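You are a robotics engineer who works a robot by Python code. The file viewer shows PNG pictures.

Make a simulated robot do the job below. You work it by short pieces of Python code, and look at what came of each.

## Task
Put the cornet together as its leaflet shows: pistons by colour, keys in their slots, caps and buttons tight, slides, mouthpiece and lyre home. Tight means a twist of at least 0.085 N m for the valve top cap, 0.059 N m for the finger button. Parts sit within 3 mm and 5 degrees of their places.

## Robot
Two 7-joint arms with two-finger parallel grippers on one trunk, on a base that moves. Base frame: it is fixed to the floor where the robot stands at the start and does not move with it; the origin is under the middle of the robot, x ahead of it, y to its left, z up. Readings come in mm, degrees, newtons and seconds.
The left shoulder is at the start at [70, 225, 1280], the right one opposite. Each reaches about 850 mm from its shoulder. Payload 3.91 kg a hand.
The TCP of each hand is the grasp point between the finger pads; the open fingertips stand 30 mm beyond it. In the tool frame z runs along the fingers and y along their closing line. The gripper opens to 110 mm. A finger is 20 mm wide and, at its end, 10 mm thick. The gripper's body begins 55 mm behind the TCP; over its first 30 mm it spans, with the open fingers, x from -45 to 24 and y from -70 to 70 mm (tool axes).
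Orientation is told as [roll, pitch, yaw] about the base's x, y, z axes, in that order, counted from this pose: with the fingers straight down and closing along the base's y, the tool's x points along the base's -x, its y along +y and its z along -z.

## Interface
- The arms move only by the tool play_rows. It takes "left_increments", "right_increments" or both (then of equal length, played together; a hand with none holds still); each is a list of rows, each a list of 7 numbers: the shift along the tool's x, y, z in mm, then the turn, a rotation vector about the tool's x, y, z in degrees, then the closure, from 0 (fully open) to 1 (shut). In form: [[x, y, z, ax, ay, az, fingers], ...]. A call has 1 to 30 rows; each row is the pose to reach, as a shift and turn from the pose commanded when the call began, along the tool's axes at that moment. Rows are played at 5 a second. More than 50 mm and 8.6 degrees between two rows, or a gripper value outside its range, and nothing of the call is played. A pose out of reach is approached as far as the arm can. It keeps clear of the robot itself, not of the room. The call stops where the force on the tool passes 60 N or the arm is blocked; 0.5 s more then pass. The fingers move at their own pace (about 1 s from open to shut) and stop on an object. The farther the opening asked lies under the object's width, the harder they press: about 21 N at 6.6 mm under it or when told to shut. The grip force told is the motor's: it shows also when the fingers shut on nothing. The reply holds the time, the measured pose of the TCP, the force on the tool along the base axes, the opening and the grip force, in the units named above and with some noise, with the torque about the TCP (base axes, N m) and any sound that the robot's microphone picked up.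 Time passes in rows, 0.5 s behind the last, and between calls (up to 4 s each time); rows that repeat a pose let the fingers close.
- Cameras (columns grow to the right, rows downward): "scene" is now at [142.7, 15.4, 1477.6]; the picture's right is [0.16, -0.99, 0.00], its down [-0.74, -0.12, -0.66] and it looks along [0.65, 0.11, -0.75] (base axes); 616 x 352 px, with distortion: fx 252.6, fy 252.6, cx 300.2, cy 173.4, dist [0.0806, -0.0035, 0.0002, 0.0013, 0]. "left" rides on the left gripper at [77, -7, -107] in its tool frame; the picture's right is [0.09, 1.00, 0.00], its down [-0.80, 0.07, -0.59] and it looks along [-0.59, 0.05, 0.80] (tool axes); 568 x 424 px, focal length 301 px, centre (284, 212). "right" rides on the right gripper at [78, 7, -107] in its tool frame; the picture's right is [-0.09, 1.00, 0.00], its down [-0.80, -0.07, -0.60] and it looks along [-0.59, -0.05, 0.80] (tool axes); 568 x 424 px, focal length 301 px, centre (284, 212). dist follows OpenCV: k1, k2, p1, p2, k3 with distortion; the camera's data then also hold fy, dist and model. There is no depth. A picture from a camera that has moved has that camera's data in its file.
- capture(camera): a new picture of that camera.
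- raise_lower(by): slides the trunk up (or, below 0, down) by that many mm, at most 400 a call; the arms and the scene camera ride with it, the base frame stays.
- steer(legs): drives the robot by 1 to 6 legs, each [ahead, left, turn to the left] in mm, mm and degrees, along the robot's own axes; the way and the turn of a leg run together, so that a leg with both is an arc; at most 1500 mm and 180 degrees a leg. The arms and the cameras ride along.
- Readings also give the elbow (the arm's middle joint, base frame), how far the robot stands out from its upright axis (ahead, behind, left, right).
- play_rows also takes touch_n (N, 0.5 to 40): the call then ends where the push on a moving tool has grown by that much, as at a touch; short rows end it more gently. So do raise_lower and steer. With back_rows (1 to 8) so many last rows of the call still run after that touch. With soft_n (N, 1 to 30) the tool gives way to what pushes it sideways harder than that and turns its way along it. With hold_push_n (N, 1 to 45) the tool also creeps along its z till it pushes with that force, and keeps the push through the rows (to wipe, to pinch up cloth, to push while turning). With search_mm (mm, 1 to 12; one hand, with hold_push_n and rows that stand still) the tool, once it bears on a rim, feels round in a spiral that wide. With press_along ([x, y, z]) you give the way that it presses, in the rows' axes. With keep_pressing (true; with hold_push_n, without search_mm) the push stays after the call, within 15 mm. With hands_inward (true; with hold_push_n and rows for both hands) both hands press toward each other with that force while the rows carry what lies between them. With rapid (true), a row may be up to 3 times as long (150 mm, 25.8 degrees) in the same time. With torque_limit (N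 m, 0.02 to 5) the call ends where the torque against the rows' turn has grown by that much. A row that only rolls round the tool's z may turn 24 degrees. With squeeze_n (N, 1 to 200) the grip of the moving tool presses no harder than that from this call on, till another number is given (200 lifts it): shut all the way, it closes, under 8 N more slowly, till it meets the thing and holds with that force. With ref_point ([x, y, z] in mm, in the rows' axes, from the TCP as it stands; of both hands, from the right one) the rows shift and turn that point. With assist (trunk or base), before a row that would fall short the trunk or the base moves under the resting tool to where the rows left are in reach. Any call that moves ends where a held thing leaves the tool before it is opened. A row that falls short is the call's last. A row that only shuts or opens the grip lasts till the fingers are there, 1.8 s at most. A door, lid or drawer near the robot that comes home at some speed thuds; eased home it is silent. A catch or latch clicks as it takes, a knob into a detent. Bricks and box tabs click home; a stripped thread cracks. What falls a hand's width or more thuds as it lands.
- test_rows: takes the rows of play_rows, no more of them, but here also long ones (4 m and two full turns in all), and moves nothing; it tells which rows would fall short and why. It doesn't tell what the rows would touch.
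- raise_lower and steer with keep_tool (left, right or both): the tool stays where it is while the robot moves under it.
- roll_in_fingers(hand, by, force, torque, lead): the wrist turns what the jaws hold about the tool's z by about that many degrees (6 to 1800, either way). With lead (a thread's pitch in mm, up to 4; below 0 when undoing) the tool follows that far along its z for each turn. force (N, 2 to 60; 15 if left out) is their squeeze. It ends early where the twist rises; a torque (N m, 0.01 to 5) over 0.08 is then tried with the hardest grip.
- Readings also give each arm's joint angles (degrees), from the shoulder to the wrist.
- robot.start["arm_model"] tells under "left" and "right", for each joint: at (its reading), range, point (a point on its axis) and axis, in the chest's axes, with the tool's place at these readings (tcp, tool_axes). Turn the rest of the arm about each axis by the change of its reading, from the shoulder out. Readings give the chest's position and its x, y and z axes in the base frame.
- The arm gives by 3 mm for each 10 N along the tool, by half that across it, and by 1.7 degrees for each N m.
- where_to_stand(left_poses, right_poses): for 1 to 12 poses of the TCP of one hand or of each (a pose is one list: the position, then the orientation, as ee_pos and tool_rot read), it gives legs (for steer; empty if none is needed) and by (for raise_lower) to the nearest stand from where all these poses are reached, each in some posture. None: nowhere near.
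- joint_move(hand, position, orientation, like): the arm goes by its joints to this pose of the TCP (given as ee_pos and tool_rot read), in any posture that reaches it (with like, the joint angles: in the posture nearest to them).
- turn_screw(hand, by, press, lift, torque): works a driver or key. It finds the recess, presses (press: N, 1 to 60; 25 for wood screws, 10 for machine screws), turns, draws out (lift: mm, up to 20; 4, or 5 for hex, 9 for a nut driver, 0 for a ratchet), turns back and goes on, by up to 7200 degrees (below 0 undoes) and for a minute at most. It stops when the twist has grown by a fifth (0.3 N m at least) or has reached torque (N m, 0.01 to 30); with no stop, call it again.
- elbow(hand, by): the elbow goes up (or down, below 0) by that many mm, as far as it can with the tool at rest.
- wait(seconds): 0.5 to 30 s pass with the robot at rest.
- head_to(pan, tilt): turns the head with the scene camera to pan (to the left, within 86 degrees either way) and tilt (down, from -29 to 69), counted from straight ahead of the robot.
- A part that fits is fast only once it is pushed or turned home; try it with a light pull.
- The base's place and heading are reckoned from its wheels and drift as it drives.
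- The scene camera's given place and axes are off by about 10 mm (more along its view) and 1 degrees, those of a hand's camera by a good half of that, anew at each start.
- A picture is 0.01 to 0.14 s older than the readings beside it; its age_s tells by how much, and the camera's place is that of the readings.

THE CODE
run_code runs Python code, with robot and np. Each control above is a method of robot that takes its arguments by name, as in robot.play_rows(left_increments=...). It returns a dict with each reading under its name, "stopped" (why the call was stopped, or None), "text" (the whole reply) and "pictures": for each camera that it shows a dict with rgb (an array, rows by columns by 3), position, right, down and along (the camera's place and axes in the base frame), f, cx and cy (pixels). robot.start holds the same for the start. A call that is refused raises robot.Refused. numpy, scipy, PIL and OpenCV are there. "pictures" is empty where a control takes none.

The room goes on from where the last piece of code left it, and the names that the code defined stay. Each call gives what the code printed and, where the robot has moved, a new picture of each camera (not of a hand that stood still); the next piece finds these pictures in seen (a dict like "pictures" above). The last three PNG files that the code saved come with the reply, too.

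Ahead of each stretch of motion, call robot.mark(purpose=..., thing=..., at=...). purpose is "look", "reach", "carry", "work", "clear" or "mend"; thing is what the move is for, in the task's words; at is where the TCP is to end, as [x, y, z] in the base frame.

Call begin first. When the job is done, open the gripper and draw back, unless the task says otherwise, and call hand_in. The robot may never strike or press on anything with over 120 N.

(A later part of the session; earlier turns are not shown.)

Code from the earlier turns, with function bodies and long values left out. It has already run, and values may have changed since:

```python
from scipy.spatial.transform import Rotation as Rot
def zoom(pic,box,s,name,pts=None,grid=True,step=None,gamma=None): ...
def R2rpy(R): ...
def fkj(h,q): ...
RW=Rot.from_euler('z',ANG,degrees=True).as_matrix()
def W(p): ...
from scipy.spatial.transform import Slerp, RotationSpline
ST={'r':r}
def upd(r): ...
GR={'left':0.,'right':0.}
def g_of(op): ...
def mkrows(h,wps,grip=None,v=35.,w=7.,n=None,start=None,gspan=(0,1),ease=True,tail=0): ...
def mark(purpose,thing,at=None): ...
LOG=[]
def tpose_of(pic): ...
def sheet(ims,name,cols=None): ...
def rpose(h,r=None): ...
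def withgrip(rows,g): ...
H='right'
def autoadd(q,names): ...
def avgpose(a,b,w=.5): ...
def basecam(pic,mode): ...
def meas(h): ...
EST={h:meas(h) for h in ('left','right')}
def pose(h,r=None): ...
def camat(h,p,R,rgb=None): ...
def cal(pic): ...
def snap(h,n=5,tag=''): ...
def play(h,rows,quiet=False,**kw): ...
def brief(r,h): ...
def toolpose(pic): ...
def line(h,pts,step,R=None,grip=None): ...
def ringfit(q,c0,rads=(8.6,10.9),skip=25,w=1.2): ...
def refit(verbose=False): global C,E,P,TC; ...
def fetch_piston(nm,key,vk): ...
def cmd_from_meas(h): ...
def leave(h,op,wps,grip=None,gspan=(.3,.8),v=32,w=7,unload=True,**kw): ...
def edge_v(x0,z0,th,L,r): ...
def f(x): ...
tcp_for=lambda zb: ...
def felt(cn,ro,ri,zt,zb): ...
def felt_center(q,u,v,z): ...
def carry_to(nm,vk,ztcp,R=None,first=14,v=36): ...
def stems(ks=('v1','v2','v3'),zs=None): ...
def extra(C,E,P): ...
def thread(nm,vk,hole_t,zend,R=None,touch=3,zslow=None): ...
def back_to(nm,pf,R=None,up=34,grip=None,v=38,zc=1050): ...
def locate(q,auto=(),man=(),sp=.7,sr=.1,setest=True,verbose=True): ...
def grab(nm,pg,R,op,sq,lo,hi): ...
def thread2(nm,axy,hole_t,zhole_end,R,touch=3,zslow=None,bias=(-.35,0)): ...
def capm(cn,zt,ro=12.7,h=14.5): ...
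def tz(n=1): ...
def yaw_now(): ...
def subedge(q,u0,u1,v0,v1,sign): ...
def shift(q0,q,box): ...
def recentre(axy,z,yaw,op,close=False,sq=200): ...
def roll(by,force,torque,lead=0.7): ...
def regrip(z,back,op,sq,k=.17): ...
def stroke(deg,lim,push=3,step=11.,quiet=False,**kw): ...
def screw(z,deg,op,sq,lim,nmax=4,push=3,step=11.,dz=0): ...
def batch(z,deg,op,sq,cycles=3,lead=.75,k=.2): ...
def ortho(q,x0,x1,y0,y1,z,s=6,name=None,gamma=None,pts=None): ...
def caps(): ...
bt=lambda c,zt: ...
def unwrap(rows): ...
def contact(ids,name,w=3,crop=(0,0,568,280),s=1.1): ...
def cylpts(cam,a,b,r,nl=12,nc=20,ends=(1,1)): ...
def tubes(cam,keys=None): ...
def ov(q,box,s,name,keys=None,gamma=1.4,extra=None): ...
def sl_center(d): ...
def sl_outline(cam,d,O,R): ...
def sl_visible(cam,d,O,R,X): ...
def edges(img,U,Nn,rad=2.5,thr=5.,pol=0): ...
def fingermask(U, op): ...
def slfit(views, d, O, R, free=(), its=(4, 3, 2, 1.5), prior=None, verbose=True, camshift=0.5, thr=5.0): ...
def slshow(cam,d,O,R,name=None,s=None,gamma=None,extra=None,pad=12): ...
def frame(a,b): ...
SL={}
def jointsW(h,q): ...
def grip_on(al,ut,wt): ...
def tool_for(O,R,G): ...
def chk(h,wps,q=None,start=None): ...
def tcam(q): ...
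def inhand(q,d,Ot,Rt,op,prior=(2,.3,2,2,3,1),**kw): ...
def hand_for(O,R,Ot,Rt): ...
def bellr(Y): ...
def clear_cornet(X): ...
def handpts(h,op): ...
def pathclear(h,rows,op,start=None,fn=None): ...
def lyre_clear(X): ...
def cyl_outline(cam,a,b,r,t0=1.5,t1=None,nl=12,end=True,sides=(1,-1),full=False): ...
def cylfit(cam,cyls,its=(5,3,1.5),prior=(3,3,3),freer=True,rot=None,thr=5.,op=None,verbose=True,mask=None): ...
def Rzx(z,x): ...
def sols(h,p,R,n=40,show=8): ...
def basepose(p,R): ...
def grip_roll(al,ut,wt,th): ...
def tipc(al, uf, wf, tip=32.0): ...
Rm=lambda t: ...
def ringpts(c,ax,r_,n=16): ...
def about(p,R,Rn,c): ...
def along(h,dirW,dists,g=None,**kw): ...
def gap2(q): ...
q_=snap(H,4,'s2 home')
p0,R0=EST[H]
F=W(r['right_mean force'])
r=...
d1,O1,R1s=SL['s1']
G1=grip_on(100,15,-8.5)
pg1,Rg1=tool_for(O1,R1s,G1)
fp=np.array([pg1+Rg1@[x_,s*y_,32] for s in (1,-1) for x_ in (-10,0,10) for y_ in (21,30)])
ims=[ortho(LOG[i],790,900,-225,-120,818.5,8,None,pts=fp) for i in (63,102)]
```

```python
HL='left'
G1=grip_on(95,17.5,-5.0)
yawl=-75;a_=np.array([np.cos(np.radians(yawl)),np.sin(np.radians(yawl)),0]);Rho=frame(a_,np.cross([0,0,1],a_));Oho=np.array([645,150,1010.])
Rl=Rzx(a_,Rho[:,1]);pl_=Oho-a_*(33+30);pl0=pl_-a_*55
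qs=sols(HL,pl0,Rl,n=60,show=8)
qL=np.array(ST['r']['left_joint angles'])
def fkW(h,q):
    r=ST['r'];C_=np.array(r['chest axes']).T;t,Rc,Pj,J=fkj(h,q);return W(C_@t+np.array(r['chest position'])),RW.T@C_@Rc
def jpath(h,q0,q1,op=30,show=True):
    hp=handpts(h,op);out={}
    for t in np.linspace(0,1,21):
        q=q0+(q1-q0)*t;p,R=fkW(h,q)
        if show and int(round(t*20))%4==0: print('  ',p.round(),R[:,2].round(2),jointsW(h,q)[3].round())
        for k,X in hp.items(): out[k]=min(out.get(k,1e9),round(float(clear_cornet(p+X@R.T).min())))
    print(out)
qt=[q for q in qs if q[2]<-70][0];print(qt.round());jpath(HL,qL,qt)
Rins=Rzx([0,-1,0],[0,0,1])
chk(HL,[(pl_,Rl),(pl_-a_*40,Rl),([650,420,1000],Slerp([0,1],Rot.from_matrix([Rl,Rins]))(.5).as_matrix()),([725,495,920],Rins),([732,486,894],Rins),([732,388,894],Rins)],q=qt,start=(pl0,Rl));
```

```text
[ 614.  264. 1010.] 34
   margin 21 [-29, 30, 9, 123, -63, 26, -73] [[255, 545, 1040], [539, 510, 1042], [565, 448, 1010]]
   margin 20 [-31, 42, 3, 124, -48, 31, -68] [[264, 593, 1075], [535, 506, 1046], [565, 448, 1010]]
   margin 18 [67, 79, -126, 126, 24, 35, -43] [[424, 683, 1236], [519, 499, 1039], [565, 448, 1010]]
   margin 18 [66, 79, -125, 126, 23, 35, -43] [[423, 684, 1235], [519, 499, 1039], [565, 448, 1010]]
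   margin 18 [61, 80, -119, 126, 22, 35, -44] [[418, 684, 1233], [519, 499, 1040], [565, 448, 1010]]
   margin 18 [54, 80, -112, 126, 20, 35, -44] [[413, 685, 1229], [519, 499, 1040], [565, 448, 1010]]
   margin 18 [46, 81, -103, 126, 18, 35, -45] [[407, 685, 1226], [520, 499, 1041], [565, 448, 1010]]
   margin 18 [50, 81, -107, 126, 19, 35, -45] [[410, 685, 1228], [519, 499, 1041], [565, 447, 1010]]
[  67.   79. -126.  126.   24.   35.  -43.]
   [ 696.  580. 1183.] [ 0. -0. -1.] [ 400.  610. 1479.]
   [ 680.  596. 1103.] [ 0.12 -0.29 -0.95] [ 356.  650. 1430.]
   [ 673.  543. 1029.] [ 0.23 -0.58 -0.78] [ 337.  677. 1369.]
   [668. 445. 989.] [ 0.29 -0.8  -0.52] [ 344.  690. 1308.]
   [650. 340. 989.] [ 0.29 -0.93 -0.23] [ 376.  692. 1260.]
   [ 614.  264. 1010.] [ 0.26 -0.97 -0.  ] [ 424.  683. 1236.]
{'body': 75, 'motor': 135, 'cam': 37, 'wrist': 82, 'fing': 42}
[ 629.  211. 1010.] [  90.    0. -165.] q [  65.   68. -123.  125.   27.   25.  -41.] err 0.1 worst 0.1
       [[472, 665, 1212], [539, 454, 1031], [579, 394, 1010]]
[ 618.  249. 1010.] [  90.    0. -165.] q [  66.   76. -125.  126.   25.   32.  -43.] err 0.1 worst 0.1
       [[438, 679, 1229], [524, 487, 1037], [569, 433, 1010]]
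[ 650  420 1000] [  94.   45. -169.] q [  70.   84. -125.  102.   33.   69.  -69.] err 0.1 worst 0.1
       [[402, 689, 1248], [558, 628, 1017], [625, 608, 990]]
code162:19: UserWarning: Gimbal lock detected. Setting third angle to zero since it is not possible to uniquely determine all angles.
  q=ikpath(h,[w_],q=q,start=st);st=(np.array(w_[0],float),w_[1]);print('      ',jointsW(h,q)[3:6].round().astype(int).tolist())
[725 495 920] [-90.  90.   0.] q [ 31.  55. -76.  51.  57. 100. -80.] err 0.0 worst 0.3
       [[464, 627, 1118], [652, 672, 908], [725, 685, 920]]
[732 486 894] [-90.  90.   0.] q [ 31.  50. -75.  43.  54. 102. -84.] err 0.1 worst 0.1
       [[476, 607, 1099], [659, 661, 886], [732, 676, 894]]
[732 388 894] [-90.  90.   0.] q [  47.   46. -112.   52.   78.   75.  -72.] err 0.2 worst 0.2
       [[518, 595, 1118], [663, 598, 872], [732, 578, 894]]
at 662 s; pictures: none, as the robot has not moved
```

```python
import inspect
import dis
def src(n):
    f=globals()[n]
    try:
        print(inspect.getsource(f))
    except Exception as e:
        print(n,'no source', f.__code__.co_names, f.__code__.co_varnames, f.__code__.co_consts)
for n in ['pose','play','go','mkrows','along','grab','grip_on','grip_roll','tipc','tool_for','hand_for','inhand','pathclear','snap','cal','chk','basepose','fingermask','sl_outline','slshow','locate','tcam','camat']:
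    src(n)
```

```text
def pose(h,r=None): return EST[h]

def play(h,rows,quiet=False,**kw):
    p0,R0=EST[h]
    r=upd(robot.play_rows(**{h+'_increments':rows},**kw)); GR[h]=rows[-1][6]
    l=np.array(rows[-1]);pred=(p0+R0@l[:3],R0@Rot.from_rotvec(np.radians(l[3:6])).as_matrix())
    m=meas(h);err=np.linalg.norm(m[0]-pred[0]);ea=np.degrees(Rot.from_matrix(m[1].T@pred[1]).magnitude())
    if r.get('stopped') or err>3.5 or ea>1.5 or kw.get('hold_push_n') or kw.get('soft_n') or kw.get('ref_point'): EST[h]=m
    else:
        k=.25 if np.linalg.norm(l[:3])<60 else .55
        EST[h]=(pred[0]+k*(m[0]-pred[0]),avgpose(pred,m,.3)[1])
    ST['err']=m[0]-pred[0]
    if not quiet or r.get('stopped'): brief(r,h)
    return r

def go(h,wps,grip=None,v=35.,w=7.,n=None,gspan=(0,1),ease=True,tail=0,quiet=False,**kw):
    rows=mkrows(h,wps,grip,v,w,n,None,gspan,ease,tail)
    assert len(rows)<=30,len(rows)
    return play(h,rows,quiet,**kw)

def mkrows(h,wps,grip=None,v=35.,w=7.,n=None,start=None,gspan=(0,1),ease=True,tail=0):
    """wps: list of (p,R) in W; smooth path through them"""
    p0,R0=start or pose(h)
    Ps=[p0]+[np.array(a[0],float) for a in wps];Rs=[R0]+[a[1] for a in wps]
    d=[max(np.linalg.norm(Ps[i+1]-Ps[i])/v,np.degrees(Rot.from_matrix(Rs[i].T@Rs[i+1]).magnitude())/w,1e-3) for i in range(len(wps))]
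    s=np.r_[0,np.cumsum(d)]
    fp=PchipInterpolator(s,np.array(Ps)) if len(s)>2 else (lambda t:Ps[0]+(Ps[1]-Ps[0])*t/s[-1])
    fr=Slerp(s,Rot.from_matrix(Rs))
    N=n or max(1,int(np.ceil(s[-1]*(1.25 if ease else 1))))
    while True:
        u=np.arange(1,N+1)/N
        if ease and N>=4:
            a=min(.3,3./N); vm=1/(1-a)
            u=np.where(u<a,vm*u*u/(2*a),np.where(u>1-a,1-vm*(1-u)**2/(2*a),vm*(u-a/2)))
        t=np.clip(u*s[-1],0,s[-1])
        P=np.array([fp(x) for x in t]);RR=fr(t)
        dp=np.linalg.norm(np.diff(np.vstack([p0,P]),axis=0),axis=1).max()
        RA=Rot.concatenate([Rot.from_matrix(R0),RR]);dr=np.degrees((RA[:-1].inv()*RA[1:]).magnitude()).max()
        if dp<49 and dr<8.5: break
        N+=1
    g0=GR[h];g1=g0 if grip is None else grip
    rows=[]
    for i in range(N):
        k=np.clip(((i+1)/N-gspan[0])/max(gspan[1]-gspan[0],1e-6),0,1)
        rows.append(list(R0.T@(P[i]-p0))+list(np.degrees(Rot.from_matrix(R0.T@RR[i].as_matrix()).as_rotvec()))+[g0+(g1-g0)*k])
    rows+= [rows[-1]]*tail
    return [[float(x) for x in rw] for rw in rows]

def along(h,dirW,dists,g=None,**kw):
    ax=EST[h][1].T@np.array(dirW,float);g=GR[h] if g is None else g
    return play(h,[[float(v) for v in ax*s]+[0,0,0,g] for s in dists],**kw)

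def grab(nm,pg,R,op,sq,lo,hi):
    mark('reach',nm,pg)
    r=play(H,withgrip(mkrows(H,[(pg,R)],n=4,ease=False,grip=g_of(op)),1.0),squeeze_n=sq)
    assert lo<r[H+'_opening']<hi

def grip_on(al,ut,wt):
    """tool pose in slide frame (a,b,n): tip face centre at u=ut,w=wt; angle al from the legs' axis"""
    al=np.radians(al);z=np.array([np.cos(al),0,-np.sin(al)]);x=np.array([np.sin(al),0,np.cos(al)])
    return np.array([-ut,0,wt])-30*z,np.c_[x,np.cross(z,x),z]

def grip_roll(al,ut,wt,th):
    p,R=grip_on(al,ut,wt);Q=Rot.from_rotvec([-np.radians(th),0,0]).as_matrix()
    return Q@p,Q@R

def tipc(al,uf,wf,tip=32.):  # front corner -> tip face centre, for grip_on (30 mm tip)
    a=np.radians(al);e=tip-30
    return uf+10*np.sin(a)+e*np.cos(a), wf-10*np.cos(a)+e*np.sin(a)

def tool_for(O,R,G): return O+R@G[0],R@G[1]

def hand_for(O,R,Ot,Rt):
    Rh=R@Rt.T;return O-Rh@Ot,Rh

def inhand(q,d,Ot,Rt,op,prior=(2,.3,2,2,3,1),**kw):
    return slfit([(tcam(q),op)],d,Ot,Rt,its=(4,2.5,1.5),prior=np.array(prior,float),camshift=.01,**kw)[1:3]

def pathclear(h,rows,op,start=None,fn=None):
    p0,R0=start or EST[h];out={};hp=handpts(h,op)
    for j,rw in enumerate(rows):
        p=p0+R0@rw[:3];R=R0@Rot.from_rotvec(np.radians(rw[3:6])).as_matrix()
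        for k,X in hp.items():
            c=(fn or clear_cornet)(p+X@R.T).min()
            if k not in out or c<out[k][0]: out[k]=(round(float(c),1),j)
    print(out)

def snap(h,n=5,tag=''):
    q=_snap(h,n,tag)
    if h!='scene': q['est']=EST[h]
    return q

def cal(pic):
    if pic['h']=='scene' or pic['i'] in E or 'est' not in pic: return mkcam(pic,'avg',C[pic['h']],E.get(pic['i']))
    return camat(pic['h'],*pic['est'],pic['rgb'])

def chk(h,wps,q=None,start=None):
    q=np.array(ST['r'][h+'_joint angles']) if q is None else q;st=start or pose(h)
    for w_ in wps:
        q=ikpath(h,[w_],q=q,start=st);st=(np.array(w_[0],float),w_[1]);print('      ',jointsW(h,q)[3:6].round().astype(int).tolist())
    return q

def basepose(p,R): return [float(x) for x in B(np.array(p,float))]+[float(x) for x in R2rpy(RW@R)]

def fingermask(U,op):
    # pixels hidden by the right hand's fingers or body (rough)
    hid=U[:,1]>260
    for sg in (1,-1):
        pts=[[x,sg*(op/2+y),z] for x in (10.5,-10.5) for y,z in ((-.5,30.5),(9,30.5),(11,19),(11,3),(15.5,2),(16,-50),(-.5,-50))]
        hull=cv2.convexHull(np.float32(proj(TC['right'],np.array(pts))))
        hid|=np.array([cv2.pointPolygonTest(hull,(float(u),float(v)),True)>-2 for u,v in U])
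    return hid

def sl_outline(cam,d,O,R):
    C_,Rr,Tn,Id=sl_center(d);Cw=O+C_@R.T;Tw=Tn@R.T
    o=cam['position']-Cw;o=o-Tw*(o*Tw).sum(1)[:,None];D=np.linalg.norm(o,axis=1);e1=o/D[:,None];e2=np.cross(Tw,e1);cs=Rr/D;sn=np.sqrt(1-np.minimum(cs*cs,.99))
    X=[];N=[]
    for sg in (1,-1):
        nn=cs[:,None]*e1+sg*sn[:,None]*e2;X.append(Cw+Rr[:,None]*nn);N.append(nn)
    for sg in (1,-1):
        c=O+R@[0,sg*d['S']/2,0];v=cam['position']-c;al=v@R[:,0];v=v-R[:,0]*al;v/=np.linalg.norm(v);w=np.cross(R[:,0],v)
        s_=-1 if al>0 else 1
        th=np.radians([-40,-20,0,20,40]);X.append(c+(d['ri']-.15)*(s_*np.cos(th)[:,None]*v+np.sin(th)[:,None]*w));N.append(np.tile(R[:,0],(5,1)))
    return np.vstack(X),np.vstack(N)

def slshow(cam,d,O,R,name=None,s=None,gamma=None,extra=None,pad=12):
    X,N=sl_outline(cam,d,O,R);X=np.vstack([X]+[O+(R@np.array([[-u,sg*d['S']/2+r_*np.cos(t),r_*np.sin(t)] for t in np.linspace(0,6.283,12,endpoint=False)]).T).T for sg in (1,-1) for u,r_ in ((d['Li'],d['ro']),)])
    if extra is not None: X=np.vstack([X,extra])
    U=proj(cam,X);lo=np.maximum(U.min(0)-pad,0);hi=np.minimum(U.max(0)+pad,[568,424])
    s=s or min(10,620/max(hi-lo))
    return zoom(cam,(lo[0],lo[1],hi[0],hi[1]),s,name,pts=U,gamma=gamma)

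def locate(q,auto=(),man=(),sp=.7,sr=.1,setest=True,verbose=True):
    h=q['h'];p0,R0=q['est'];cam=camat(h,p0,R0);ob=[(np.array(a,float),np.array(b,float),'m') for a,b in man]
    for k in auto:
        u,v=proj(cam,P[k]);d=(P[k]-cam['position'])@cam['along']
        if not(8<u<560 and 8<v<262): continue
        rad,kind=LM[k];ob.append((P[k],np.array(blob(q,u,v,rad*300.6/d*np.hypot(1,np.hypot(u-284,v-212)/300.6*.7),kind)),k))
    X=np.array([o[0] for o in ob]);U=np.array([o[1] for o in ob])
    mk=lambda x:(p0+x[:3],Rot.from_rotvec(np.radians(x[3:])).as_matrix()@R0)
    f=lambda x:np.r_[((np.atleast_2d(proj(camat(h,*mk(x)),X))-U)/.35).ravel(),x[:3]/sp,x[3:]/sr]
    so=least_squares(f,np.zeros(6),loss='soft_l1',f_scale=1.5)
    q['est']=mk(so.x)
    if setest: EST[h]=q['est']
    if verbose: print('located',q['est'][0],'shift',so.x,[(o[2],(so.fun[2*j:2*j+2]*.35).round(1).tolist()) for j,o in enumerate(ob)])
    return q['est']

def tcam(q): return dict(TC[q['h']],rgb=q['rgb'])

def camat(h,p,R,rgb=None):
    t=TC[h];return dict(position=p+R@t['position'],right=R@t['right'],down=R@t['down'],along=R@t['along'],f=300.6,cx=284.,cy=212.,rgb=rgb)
at 662 s; pictures: none, as the robot has not moved
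```

```python
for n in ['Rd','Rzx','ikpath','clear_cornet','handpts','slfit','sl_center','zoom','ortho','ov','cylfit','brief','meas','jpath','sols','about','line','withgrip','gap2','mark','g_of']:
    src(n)
print([k for k in ['G1','R1s','O1','Oho','Rho','Rl','pl0','pl_','Rins','a_'] if k in globals()])
print(G1,R1s,O1)
print(tool_for(O1,R1s,G1))
```

```text
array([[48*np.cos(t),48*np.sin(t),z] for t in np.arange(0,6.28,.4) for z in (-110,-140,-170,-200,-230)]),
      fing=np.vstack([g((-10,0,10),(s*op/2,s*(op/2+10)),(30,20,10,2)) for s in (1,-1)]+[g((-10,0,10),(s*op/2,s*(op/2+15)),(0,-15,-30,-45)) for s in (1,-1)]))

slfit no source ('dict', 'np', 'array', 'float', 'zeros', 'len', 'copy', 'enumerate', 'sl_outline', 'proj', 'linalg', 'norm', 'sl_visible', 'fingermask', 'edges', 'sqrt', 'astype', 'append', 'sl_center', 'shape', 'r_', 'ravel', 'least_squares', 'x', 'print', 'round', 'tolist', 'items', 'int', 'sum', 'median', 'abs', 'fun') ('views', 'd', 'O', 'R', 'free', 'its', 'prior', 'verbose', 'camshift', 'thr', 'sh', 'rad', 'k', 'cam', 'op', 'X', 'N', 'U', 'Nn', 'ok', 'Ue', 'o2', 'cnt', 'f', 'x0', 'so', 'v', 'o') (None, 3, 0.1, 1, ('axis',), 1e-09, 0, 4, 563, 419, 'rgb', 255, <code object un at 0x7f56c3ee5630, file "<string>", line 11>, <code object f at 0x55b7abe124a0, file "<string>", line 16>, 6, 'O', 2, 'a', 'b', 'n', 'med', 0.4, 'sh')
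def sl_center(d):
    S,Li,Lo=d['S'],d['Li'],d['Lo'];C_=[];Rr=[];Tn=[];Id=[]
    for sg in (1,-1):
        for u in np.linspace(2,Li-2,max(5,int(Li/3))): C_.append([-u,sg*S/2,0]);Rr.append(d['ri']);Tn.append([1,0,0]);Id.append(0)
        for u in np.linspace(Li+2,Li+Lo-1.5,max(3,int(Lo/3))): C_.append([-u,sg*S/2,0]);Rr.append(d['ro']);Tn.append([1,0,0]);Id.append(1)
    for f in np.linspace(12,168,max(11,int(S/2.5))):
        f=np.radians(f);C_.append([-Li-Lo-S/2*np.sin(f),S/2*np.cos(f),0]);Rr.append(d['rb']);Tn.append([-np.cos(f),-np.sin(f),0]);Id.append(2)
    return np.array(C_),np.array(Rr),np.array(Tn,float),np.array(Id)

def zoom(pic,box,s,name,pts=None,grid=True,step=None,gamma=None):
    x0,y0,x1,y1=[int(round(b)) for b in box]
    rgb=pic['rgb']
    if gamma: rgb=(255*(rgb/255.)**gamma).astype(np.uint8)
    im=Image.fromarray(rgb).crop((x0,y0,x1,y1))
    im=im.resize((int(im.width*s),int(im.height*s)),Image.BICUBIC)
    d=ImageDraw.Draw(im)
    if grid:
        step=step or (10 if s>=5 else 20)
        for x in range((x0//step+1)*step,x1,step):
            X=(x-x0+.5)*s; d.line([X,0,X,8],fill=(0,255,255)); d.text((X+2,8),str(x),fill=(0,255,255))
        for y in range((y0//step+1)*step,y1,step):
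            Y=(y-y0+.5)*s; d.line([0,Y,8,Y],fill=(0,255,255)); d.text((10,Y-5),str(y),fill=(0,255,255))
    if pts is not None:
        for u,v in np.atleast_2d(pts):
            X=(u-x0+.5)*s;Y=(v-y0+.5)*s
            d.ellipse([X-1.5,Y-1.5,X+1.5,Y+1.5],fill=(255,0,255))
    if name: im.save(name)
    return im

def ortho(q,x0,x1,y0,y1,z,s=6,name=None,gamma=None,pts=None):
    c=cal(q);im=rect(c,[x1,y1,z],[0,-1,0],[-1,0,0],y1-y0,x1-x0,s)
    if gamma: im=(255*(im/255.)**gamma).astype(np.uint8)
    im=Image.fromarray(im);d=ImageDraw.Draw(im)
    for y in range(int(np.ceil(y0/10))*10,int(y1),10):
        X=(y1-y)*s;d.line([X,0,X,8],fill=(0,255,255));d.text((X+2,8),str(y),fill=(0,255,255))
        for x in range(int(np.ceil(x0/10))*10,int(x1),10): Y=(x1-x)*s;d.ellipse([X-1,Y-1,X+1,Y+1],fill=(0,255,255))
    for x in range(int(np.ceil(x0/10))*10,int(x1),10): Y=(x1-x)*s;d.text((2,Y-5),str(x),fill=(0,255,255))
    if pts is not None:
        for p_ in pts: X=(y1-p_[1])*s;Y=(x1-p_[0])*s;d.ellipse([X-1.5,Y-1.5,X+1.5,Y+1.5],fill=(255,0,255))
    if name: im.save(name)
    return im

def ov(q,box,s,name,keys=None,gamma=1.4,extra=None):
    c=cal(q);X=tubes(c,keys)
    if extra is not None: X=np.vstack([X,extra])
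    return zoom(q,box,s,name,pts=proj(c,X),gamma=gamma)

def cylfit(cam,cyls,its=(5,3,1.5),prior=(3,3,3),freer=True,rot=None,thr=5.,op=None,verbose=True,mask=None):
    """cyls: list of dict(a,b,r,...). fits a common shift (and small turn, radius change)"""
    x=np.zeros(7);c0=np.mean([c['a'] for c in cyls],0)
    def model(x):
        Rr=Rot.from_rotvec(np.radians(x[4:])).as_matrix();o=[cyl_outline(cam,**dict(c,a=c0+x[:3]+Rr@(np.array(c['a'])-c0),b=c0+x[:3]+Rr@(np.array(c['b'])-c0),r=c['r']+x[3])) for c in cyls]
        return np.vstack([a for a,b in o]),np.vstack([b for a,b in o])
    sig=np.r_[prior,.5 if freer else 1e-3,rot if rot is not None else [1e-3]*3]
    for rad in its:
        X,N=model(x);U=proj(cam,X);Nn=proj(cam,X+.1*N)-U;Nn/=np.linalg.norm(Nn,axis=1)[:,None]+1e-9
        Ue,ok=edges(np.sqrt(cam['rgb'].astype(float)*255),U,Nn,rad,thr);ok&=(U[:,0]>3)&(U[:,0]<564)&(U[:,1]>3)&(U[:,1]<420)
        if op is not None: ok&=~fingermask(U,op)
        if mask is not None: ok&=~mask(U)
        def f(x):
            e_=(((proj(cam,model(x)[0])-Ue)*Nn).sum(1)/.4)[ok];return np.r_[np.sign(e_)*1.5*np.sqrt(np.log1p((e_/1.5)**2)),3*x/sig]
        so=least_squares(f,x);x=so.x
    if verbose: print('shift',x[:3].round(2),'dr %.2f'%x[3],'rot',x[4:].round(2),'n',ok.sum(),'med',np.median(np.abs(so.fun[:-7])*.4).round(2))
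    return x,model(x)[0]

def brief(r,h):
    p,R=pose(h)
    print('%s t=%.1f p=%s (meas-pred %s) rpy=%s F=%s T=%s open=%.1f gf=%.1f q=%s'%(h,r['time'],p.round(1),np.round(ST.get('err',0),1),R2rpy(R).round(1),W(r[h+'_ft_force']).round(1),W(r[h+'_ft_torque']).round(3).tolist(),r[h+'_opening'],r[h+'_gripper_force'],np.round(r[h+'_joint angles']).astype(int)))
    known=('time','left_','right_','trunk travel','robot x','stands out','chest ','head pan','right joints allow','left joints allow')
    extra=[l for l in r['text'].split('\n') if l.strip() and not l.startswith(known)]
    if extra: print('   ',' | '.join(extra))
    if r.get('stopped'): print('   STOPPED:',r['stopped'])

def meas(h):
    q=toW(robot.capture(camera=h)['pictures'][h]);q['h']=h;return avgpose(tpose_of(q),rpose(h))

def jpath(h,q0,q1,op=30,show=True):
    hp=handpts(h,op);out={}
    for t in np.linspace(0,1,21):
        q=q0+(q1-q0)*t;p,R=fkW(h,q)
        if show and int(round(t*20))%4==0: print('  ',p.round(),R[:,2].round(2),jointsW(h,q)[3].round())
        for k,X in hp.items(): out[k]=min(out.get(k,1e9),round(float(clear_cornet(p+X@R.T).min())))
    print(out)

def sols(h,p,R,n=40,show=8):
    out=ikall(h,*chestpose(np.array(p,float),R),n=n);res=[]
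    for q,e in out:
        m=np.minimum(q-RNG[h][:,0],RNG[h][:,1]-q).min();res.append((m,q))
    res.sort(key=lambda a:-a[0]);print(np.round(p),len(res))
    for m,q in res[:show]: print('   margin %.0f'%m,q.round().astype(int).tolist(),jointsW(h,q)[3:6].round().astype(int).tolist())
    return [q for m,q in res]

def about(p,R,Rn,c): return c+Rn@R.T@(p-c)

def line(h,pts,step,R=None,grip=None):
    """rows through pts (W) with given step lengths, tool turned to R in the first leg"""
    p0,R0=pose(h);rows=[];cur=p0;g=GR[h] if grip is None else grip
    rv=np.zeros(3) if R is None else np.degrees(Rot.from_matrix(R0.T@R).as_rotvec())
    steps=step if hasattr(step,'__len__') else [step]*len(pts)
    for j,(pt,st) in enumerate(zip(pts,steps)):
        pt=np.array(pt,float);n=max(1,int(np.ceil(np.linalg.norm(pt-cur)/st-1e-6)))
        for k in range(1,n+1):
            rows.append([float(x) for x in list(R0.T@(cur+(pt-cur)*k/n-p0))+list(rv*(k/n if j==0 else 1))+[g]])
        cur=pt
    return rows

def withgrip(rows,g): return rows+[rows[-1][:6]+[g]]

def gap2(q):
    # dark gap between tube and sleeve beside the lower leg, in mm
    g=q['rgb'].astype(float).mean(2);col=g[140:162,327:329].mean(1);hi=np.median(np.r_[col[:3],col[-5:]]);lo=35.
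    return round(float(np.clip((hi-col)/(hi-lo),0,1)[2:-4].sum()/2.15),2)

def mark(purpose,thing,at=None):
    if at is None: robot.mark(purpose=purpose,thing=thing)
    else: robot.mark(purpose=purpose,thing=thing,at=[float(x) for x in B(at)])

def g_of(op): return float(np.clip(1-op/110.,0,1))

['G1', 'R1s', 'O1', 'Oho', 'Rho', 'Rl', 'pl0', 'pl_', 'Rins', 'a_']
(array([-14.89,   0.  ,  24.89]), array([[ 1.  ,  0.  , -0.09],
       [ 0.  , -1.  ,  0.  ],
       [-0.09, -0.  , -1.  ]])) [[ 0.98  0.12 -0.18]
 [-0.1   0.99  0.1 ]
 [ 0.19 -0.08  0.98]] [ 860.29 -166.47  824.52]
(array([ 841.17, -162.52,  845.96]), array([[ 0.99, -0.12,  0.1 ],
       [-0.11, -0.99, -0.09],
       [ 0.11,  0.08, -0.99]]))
at 662 s; pictures: none, as the robot has not moved
```

```python
pg,Rg=tool_for(O1,R1s,G1)
ph=pg-25*Rg[:,2]
p0,R0=EST[H]
sl=Slerp([0,1],Rot.from_matrix([R0,Rg]))
Ri=lambda t: sl(t).as_matrix()
wps=[([630,205,914],Ri(0.02)),([620,105,945],Ri(.25)),([680,-10,960],Ri(.6)),(ph+[-40,35,45],Ri(.97)),(ph,Rg)]
rows=mkrows(H,wps,grip=g_of(42),v=40,w=7)
print(len(rows))
pathclear(H,rows,44);pathclear(H,rows,44,fn=lyre_clear)
for j in range(0,8):
    pathclear(H,rows[j:j+1],44)
chk(H,wps)
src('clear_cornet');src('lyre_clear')
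```

```text
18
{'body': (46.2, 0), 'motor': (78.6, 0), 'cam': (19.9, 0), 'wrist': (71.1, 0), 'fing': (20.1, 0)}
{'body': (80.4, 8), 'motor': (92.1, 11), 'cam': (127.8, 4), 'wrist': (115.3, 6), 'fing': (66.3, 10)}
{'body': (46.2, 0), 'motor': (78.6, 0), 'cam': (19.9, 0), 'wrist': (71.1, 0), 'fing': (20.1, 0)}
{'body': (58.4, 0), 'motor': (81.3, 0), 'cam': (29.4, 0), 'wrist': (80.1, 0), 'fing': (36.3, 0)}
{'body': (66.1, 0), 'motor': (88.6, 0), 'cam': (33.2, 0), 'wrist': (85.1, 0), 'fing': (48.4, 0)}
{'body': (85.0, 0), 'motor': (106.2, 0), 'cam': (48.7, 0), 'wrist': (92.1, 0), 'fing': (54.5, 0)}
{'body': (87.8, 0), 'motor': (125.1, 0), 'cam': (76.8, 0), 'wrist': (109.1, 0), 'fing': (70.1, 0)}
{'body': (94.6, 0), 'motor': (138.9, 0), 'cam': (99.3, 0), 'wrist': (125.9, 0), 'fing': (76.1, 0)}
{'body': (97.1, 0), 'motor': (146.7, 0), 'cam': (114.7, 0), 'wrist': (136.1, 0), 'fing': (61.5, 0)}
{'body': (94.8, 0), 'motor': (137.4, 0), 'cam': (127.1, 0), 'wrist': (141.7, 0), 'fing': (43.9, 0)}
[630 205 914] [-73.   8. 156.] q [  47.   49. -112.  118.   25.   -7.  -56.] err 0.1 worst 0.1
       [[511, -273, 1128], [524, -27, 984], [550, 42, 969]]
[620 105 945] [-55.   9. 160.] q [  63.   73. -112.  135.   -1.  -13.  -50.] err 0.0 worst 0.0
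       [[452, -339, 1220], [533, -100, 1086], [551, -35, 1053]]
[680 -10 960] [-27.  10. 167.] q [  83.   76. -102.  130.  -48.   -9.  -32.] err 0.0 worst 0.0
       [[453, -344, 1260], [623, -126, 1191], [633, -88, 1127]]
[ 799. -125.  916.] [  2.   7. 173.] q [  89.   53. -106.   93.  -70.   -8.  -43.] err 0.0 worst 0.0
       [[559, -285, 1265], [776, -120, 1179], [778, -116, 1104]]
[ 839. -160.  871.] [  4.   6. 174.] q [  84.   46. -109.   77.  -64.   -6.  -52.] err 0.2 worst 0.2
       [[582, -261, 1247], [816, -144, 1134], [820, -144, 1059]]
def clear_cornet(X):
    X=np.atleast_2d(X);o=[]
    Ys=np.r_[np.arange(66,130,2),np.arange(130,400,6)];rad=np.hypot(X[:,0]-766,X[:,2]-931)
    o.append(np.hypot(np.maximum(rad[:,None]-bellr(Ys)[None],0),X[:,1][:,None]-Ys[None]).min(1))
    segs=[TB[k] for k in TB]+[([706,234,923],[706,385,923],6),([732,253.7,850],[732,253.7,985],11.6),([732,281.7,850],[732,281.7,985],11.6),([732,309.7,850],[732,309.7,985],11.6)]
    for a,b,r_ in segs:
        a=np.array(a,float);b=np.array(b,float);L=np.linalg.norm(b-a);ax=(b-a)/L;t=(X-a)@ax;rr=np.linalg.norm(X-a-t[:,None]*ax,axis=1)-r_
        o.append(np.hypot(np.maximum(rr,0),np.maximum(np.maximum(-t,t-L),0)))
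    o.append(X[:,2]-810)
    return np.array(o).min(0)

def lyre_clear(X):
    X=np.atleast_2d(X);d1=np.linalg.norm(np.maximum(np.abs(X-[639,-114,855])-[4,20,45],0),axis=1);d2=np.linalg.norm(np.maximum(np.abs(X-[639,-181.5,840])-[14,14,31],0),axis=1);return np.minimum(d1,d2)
at 662 s; pictures: none, as the robot has not moved
```

```python
mark('reach','1st-valve slide',ph)
r=play(H,rows)
q=snap(H);qs1=q
d1=SL['s1'][0]
op=r[H+'_opening']
res=slfit([(cal(q),op)],d1,O1,R1s,its=(5,3,2,1.5),prior=np.array([3,3,1.5,3,3,3.]),camshift=.01)
O1n,R1n=res[1:3]
print(O1n,R1n)
slshow(cal(q),d1,O1n,R1n,'a.png')
```

```text
right t=666.2 p=[ 838.1 -159.5  871. ] (meas-pred [-1.   1.6  0.5]) rpy=[  4.3   6.3 173.5] F=[-0.5  0.2 -0.8] T=[-0.008, 0.012, -0.02] open=40.6 gf=0.0 q=[  86   47 -111   80  -64   -6  -50]
O [ 860.05 -167.35  824.7 ] a [0.974, -0.1, 0.202] b [0.119, 0.989, -0.085] {'S': 22.0, 'Li': 28.0, 'Lo': 11.5, 'ri': 5.62, 'ro': 7.08, 'rb': 6.38} n [78] med 0.23 sh [[-0.0, -0.0, 0.0]]
[ 860.05 -167.35  824.7 ] [[ 0.97  0.12 -0.19]
 [-0.1   0.99  0.11]
 [ 0.2  -0.08  0.98]]
at 666 s; pictures: scene, right, a.png
```

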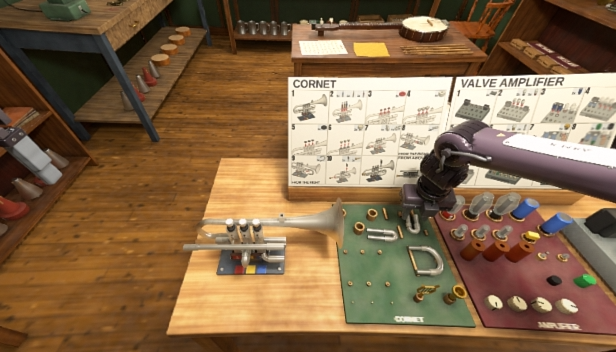

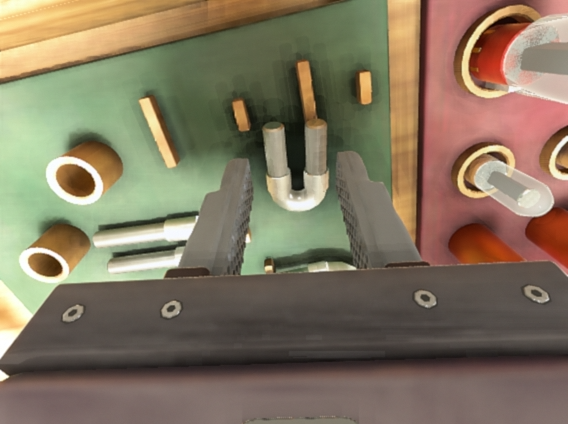

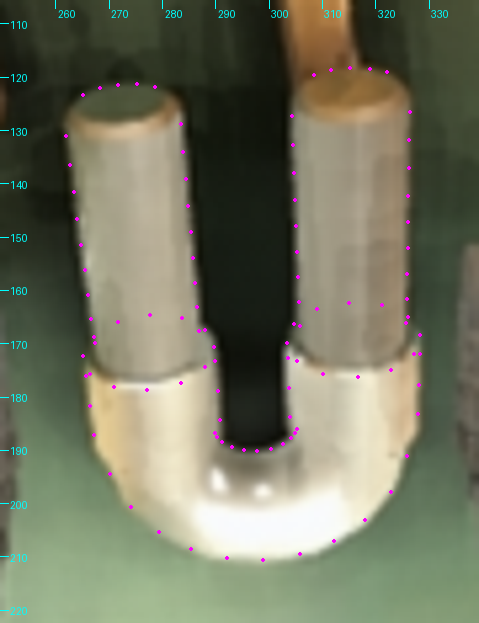

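```python
O1,R1s=O1n,R1n
pg,Rg=tool_for(O1,R1s,G1)
print(pg, [ (pg+Rg@[x,y,32]).round(1).tolist() for x in (-10,10) for y in (-30,-20.3,20.3,30)])
mark('reach','1st-valve slide',pg)
rows=mkrows(H,[(pg,Rg)],n=5,ease=True)
r=play(H,rows,touch_n=6)
q=snap(H)
Ot=Rg.T@(O1-pg);Rt=Rg.T@R1s
res=slfit([(tcam(q),r[H+'_opening'])],d1,Ot,Rt,its=(4,2.5,1.5),prior=np.array([2,2,2,2,2,2.]),camshift=.01)
print(Ot,res[1])
slshow(tcam(q),d1,res[1],res[2],'a.png')
```

```text
[ 840.77 -163.21  845.96] [[837.9, -135.6, 810.6], [836.7, -145.2, 811.4], [831.9, -185.3, 814.9], [830.7, -194.9, 815.7], [857.6, -137.7, 812.9], [856.5, -147.3, 813.7], [851.6, -187.5, 817.2], [850.5, -197.1, 818.0]]
right t=667.8 p=[ 840.9 -163.3  845.8] (meas-pred [ 0.4 -0.4 -0.5]) rpy=[  4.8   6.6 173.6] F=[ 0.1 -0.6  0.1] T=[0.002, 0.01, 0.0] open=40.6 gf=0.1 q=[  83   45 -111   75  -61   -6  -52]
O [16.27 -0.49 23.27] a [0.996, -0.001, -0.094] b [-0.001, -1.0, 0.004] {'S': 22.0, 'Li': 28.0, 'Lo': 11.5, 'ri': 5.62, 'ro': 7.08, 'rb': 6.38} n [73] med 0.22 sh [[-0.0, -0.0, -0.0]]
[17.    0.   23.49] [16.27 -0.49 23.27]
at 668 s; pictures: scene, right, a.png
```

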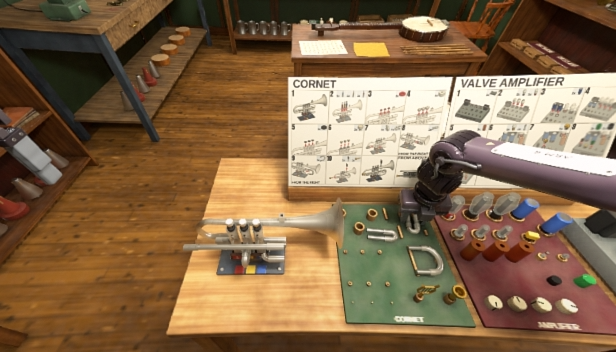

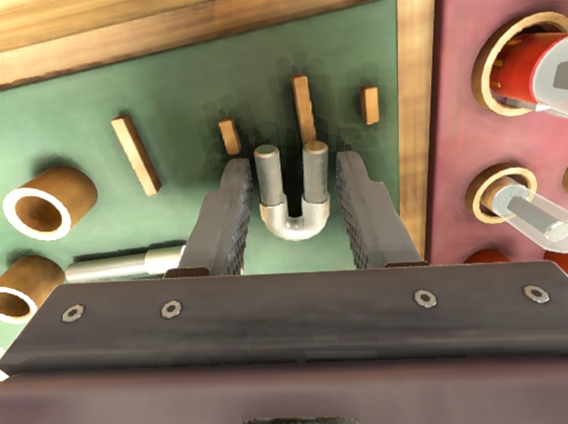

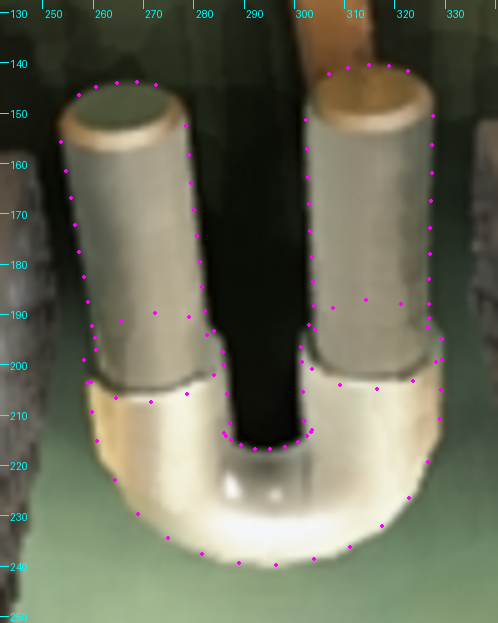

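```python
print(Oho,a_,Rho,Rl,pl0,pl_)
qL=np.array(ST['r']['left_joint angles']);print(qL)
for dz,back in ((0,0),(45,20)):
    pp=pl0+[0,0,dz]-back*a_
    qs=sols(HL,pp,Rl,n=40,show=4)
    qq=min(qs,key=lambda q:np.abs(q-np.array([67,79,-126,126,24,35,-43])).sum())
    print(qq.round());jpath(HL,qL,qq,op=40)
```

```text
[ 645.  150. 1010.] [ 0.26 -0.97  0.  ] [[ 0.26  0.97 -0.  ]
 [-0.97  0.26  0.  ]
 [ 0.    0.    1.  ]] [[ 0.97 -0.    0.26]
 [ 0.26  0.   -0.97]
 [ 0.    1.    0.  ]] [ 614.46  263.98 1010.  ] [ 628.69  210.85 1010.  ]
[ -4.6 133.2   6.5 107.8 -74.   40.6 118.2]
[ 614.  264. 1010.] 22
   margin 18 [-32, 47, 1, 126, -41, 32, -66] [[272, 612, 1088], [533, 505, 1046], [565, 448, 1010]]
   margin 17 [-32, 61, -8, 127, -23, 35, -59] [[302, 652, 1134], [528, 501, 1047], [565, 448, 1010]]
   margin 17 [-31, 62, -9, 127, -21, 35, -59] [[305, 655, 1137], [528, 501, 1047], [565, 448, 1010]]
   margin 17 [-31, 62, -10, 127, -21, 35, -59] [[306, 656, 1139], [528, 501, 1047], [565, 448, 1010]]
[  82.   77. -144.  126.   29.   34.  -41.]
   [ 697.  580. 1183.] [ 0. -0. -1.] [ 400.  609. 1476.]
   [ 679.  602. 1100.] [ 0.14 -0.3  -0.94] [ 348.  651. 1423.]
   [ 675.  542. 1023.] [ 0.27 -0.6  -0.75] [ 329.  679. 1355.]
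   [673. 433. 986.] [ 0.32 -0.82 -0.46] [ 344.  691. 1292.]
   [653. 326. 991.] [ 0.3  -0.94 -0.18] [ 387.  691. 1252.]
   [ 614.  264. 1010.] [ 0.26 -0.97 -0.  ] [ 442.  681. 1244.]
{'body': 70, 'motor': 130, 'cam': 30, 'wrist': 76, 'fing': 30}
[ 609.  283. 1055.] 26
   margin 12 [-29, 25, 21, 130, -72, 27, -66] [[250, 526, 1027], [529, 528, 1086], [560, 467, 1055]]
   margin 12 [-29, 25, 21, 130, -72, 27, -66] [[250, 524, 1026], [529, 528, 1086], [560, 467, 1055]]
   margin 11 [-42, 54, 12, 133, -34, 35, -56] [[264, 638, 1129], [521, 520, 1091], [560, 467, 1055]]
   margin 11 [-44, 59, 11, 133, -28, 36, -54] [[273, 651, 1148], [519, 519, 1091], [560, 467, 1055]]
[  67.   92. -118.  134.   14.   37.  -42.]
   [ 697.  580. 1183.] [ 0. -0. -1.] [ 400.  609. 1476.]
   [ 673.  595. 1113.] [ 0.09 -0.25 -0.96] [ 354.  642. 1438.]
   [ 658.  549. 1048.] [ 0.19 -0.52 -0.83] [ 327.  667. 1388.]
   [ 649.  461. 1014.] [ 0.26 -0.77 -0.59] [ 322.  683. 1335.]
   [ 635.  362. 1021.] [ 0.27 -0.92 -0.29] [ 338.  691. 1289.]
   [ 609.  283. 1055.] [ 0.26 -0.97 -0.  ] [ 369.  692. 1259.]
{'body': 103, 'motor': 170, 'cam': 83, 'wrist': 120, 'fing': 74}
at 668 s; pictures: none, as the robot has not moved
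```

```python
pp=pl0+[0,0,35]-5*a_
qs=sols(HL,pp,Rl,n=60,show=0)
qq=min(qs,key=lambda q:np.abs(q-np.array([67,82,-123,129,20,35,-43])).sum());print(qq.round());jpath(HL,qL,qq,op=110,show=False)
bp=basepose(pp,Rl)
mark('reach','1st-valve slide (left hand to the hand-over)',pp)
r=upd(robot.joint_move(hand='left',position=bp[:3],orientation=bp[3:],like=[float(x) for x in qq]))
EST[HL]=meas(HL);brief(r,HL)
print(EST[HL][1],Rl)
```

```text
[ 613.  269. 1045.] 27
[  65.   87. -118.  132.   16.   35.  -42.]
{'body': 93, 'motor': 158, 'cam': 69, 'wrist': 107, 'fing': 59}
left t=671.8 p=[ 613.3  268.5 1044.9] (meas-pred [ 0.4 -0.4 -0.5]) rpy=[  90.2    0.1 -165.1] F=[-0.4  0.1  0.7] T=[-0.02, 0.003, 0.0] open=110.0 gf=0.1 q=[  54   87 -108  132   16   35  -43]
[[ 0.97 -0.    0.26]
 [ 0.26  0.   -0.97]
 [ 0.    1.    0.  ]] [[ 0.97 -0.    0.26]
 [ 0.26  0.   -0.97]
 [ 0.    1.    0.  ]]
at 672 s; pictures: scene, left
```

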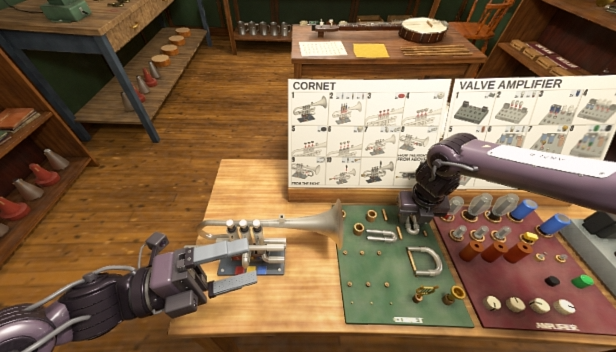

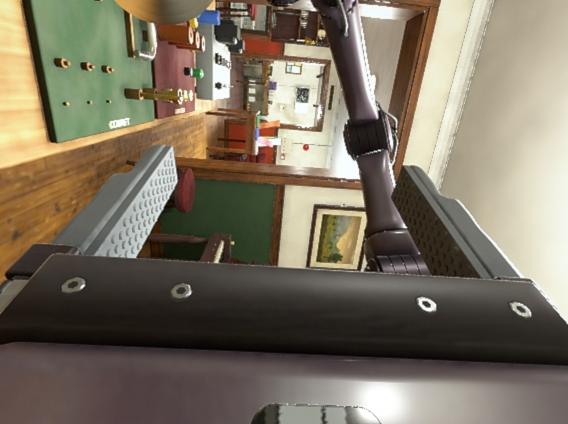

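```python
mark('reach','1st-valve slide',EST[H][0])
r=play(H,[[0,0,0,0,0,0,1.0]],squeeze_n=7)
q=snap(H)
Ot1,Rt1=inhand(q,d1,res[1],res[2],r[H+'_opening'])
slshow(tcam(q),d1,Ot1,Rt1,'a.png')
pho,Rhh=hand_for(Oho,Rho,Ot1,Rt1)
p0,R0=EST[H]
sl=Slerp([0,1],Rot.from_matrix([R0,Rhh]));Ri=lambda t: sl(t).as_matrix()
wps=[(p0+[-2,2,30],Ri(0)),(p0+[-35,35,110],Ri(.15)),([690,30,1030],Ri(.7)),(pho,Rhh)]
rows=mkrows(H,wps,v=35,w=6);print(len(rows));pathclear(H,rows,34);chk(H,wps)
```

```text
right t=673.0 p=[ 841.  -163.2  845.9] (meas-pred [0.4 0.5 0.2]) rpy=[  4.9   6.7 173.6] F=[-0.6  0.5 -1.1] T=[-0.013, -0.018, -0.02] open=32.4 gf=6.0 q=[  82   45 -111   75  -60   -7  -52]
O [16.6  -0.32 23.47] a [0.997, -0.01, -0.076] b [-0.009, -1.0, 0.004] {'S': 22.0, 'Li': 28.0, 'Lo': 11.5, 'ri': 5.62, 'ro': 7.08, 'rb': 6.38} n [50] med 0.3 sh [[0.0, 0.0, 0.0]]
18
{'body': (88.3, 0), 'motor': (88.1, 0), 'cam': (144.0, 0), 'wrist': (143.5, 0), 'fing': (8.3, 0)}
[ 839. -161.  876.] [  5.   7. 174.] q [  86.   46. -110.   78.  -64.   -6.  -51.] err 0.0 worst 0.1
       [[582, -263, 1252], [815, -142, 1139], [819, -143, 1064]]
[ 806. -128.  956.] [  3.   6. 163.] q [  93.   51. -105.   92.  -77.   -5.  -31.] err 0.3 worst 0.3
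       [[568, -280, 1281], [790, -111, 1220], [791, -112, 1145]]
[ 690   30 1030] [ -0.  -0. 125.] q [ 105.   41. -103.  119.  -81.    8.   43.] err 0.0 worst 0.1
       [[596, -240, 1333], [680, 30, 1294], [690, 28, 1220]]
[ 641.  164. 1035.] [ -0.  -4. 104.] q [101.  19. -96. 117. -79.   8.  84.] err 0.0 worst 0.0
       [[647, -141, 1328], [634, 143, 1298], [644, 150, 1224]]
at 673 s; pictures: scene, right, a.png
```

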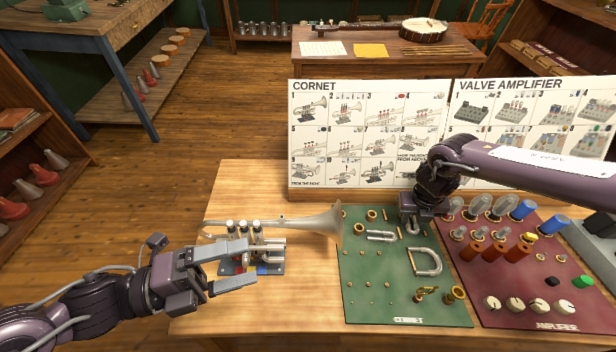

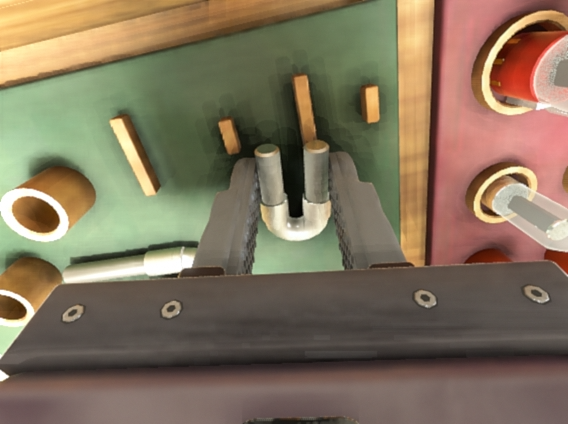

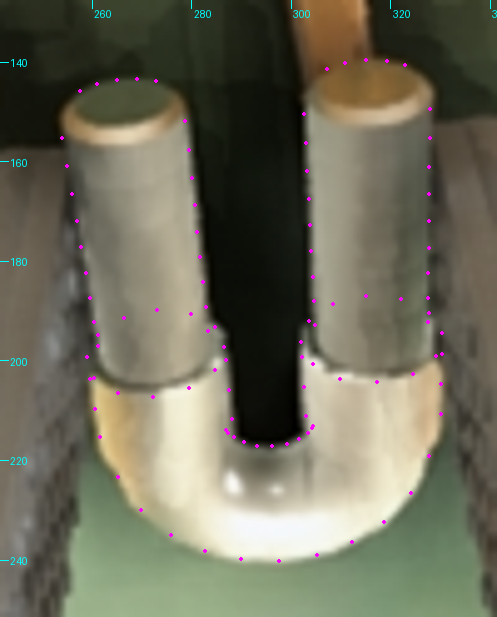

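```python
def play2(rr,rl,quiet=False,**kw):
    n=max(len(rr),len(rl));rr=rr+[rr[-1]]*(n-len(rr));rl=rl+[rl[-1]]*(n-len(rl))
    st={h:EST[h] for h in (H,HL)}
    r=upd(robot.play_rows(right_increments=rr,left_increments=rl,**kw))
    for h,rows in ((H,rr),(HL,rl)):
        p0,R0=st[h];GR[h]=rows[-1][6];l=np.array(rows[-1]);pred=(p0+R0@l[:3],R0@Rot.from_rotvec(np.radians(l[3:6])).as_matrix())
        m=meas(h);err=np.linalg.norm(m[0]-pred[0]);ea=np.degrees(Rot.from_matrix(m[1].T@pred[1]).magnitude())
        if r.get('stopped') or err>3.5 or ea>1.5: EST[h]=m
        else:
            k=.25 if np.linalg.norm(l[:3])<60 else .55
            EST[h]=(pred[0]+k*(m[0]-pred[0]),avgpose(pred,m,.3)[1])
        ST['err']=m[0]-pred[0]
        if not quiet or r.get('stopped'): brief(r,h)
    return r
mark('carry','1st-valve slide',pho)
rl=mkrows(HL,[(pl0-12*a_*0,Rl)],grip=g_of(26),n=len(rows),gspan=(0,.5))
r=play2(rows,rl)
qa=snap(H);qb=snap(HL)
Ot1,Rt1=inhand(qa,d1,Ot1,Rt1,r[H+'_opening'])
Ow=EST[H][0]+EST[H][1]@Ot1;Rw=EST[H][1]@Rt1
print(Ow,Rw)
sheet([slshow(tcam(qa),d1,Ot1,Rt1),slshow(cal(qb),d1,Ow,Rw,pad=30)],'a.png')
```

```text
right t=677.5 p=[ 640.3  163.2 1034.3] (meas-pred [-1.2 -1.8 -0.6]) rpy=[ -0.2  -4.3 104.5] F=[-0.4 -0.2 -1. ] T=[0.021, 0.006, 0.01] open=32.4 gf=5.9 q=[ 109   19 -103  120  -71   12   86]
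left t=677.5 p=[ 614.6  264.2 1010.4] (meas-pred [0.5 0.8 1.5]) rpy=[  90.   -0. -165.] F=[-0.3 -0.7 -0.1] T=[0.012, 0.008, -0.02] open=26.4 gf=0.1 q=[  55   81 -113  126   20   35  -45]
O [16.61 -0.25 23.03] a [0.997, -0.007, -0.074] b [-0.006, -1.0, 0.007] {'S': 22.0, 'Li': 28.0, 'Lo': 11.5, 'ri': 5.62, 'ro': 7.08, 'rb': 6.38} n [55] med 0.3 sh [[0.0, 0.0, -0.0]]
[ 644.33  148.92 1010.12] [[ 0.26  0.97  0.  ]
 [-0.97  0.26 -0.  ]
 [-0.   -0.    1.  ]]
at 678 s; pictures: scene, right, left, a.png
```

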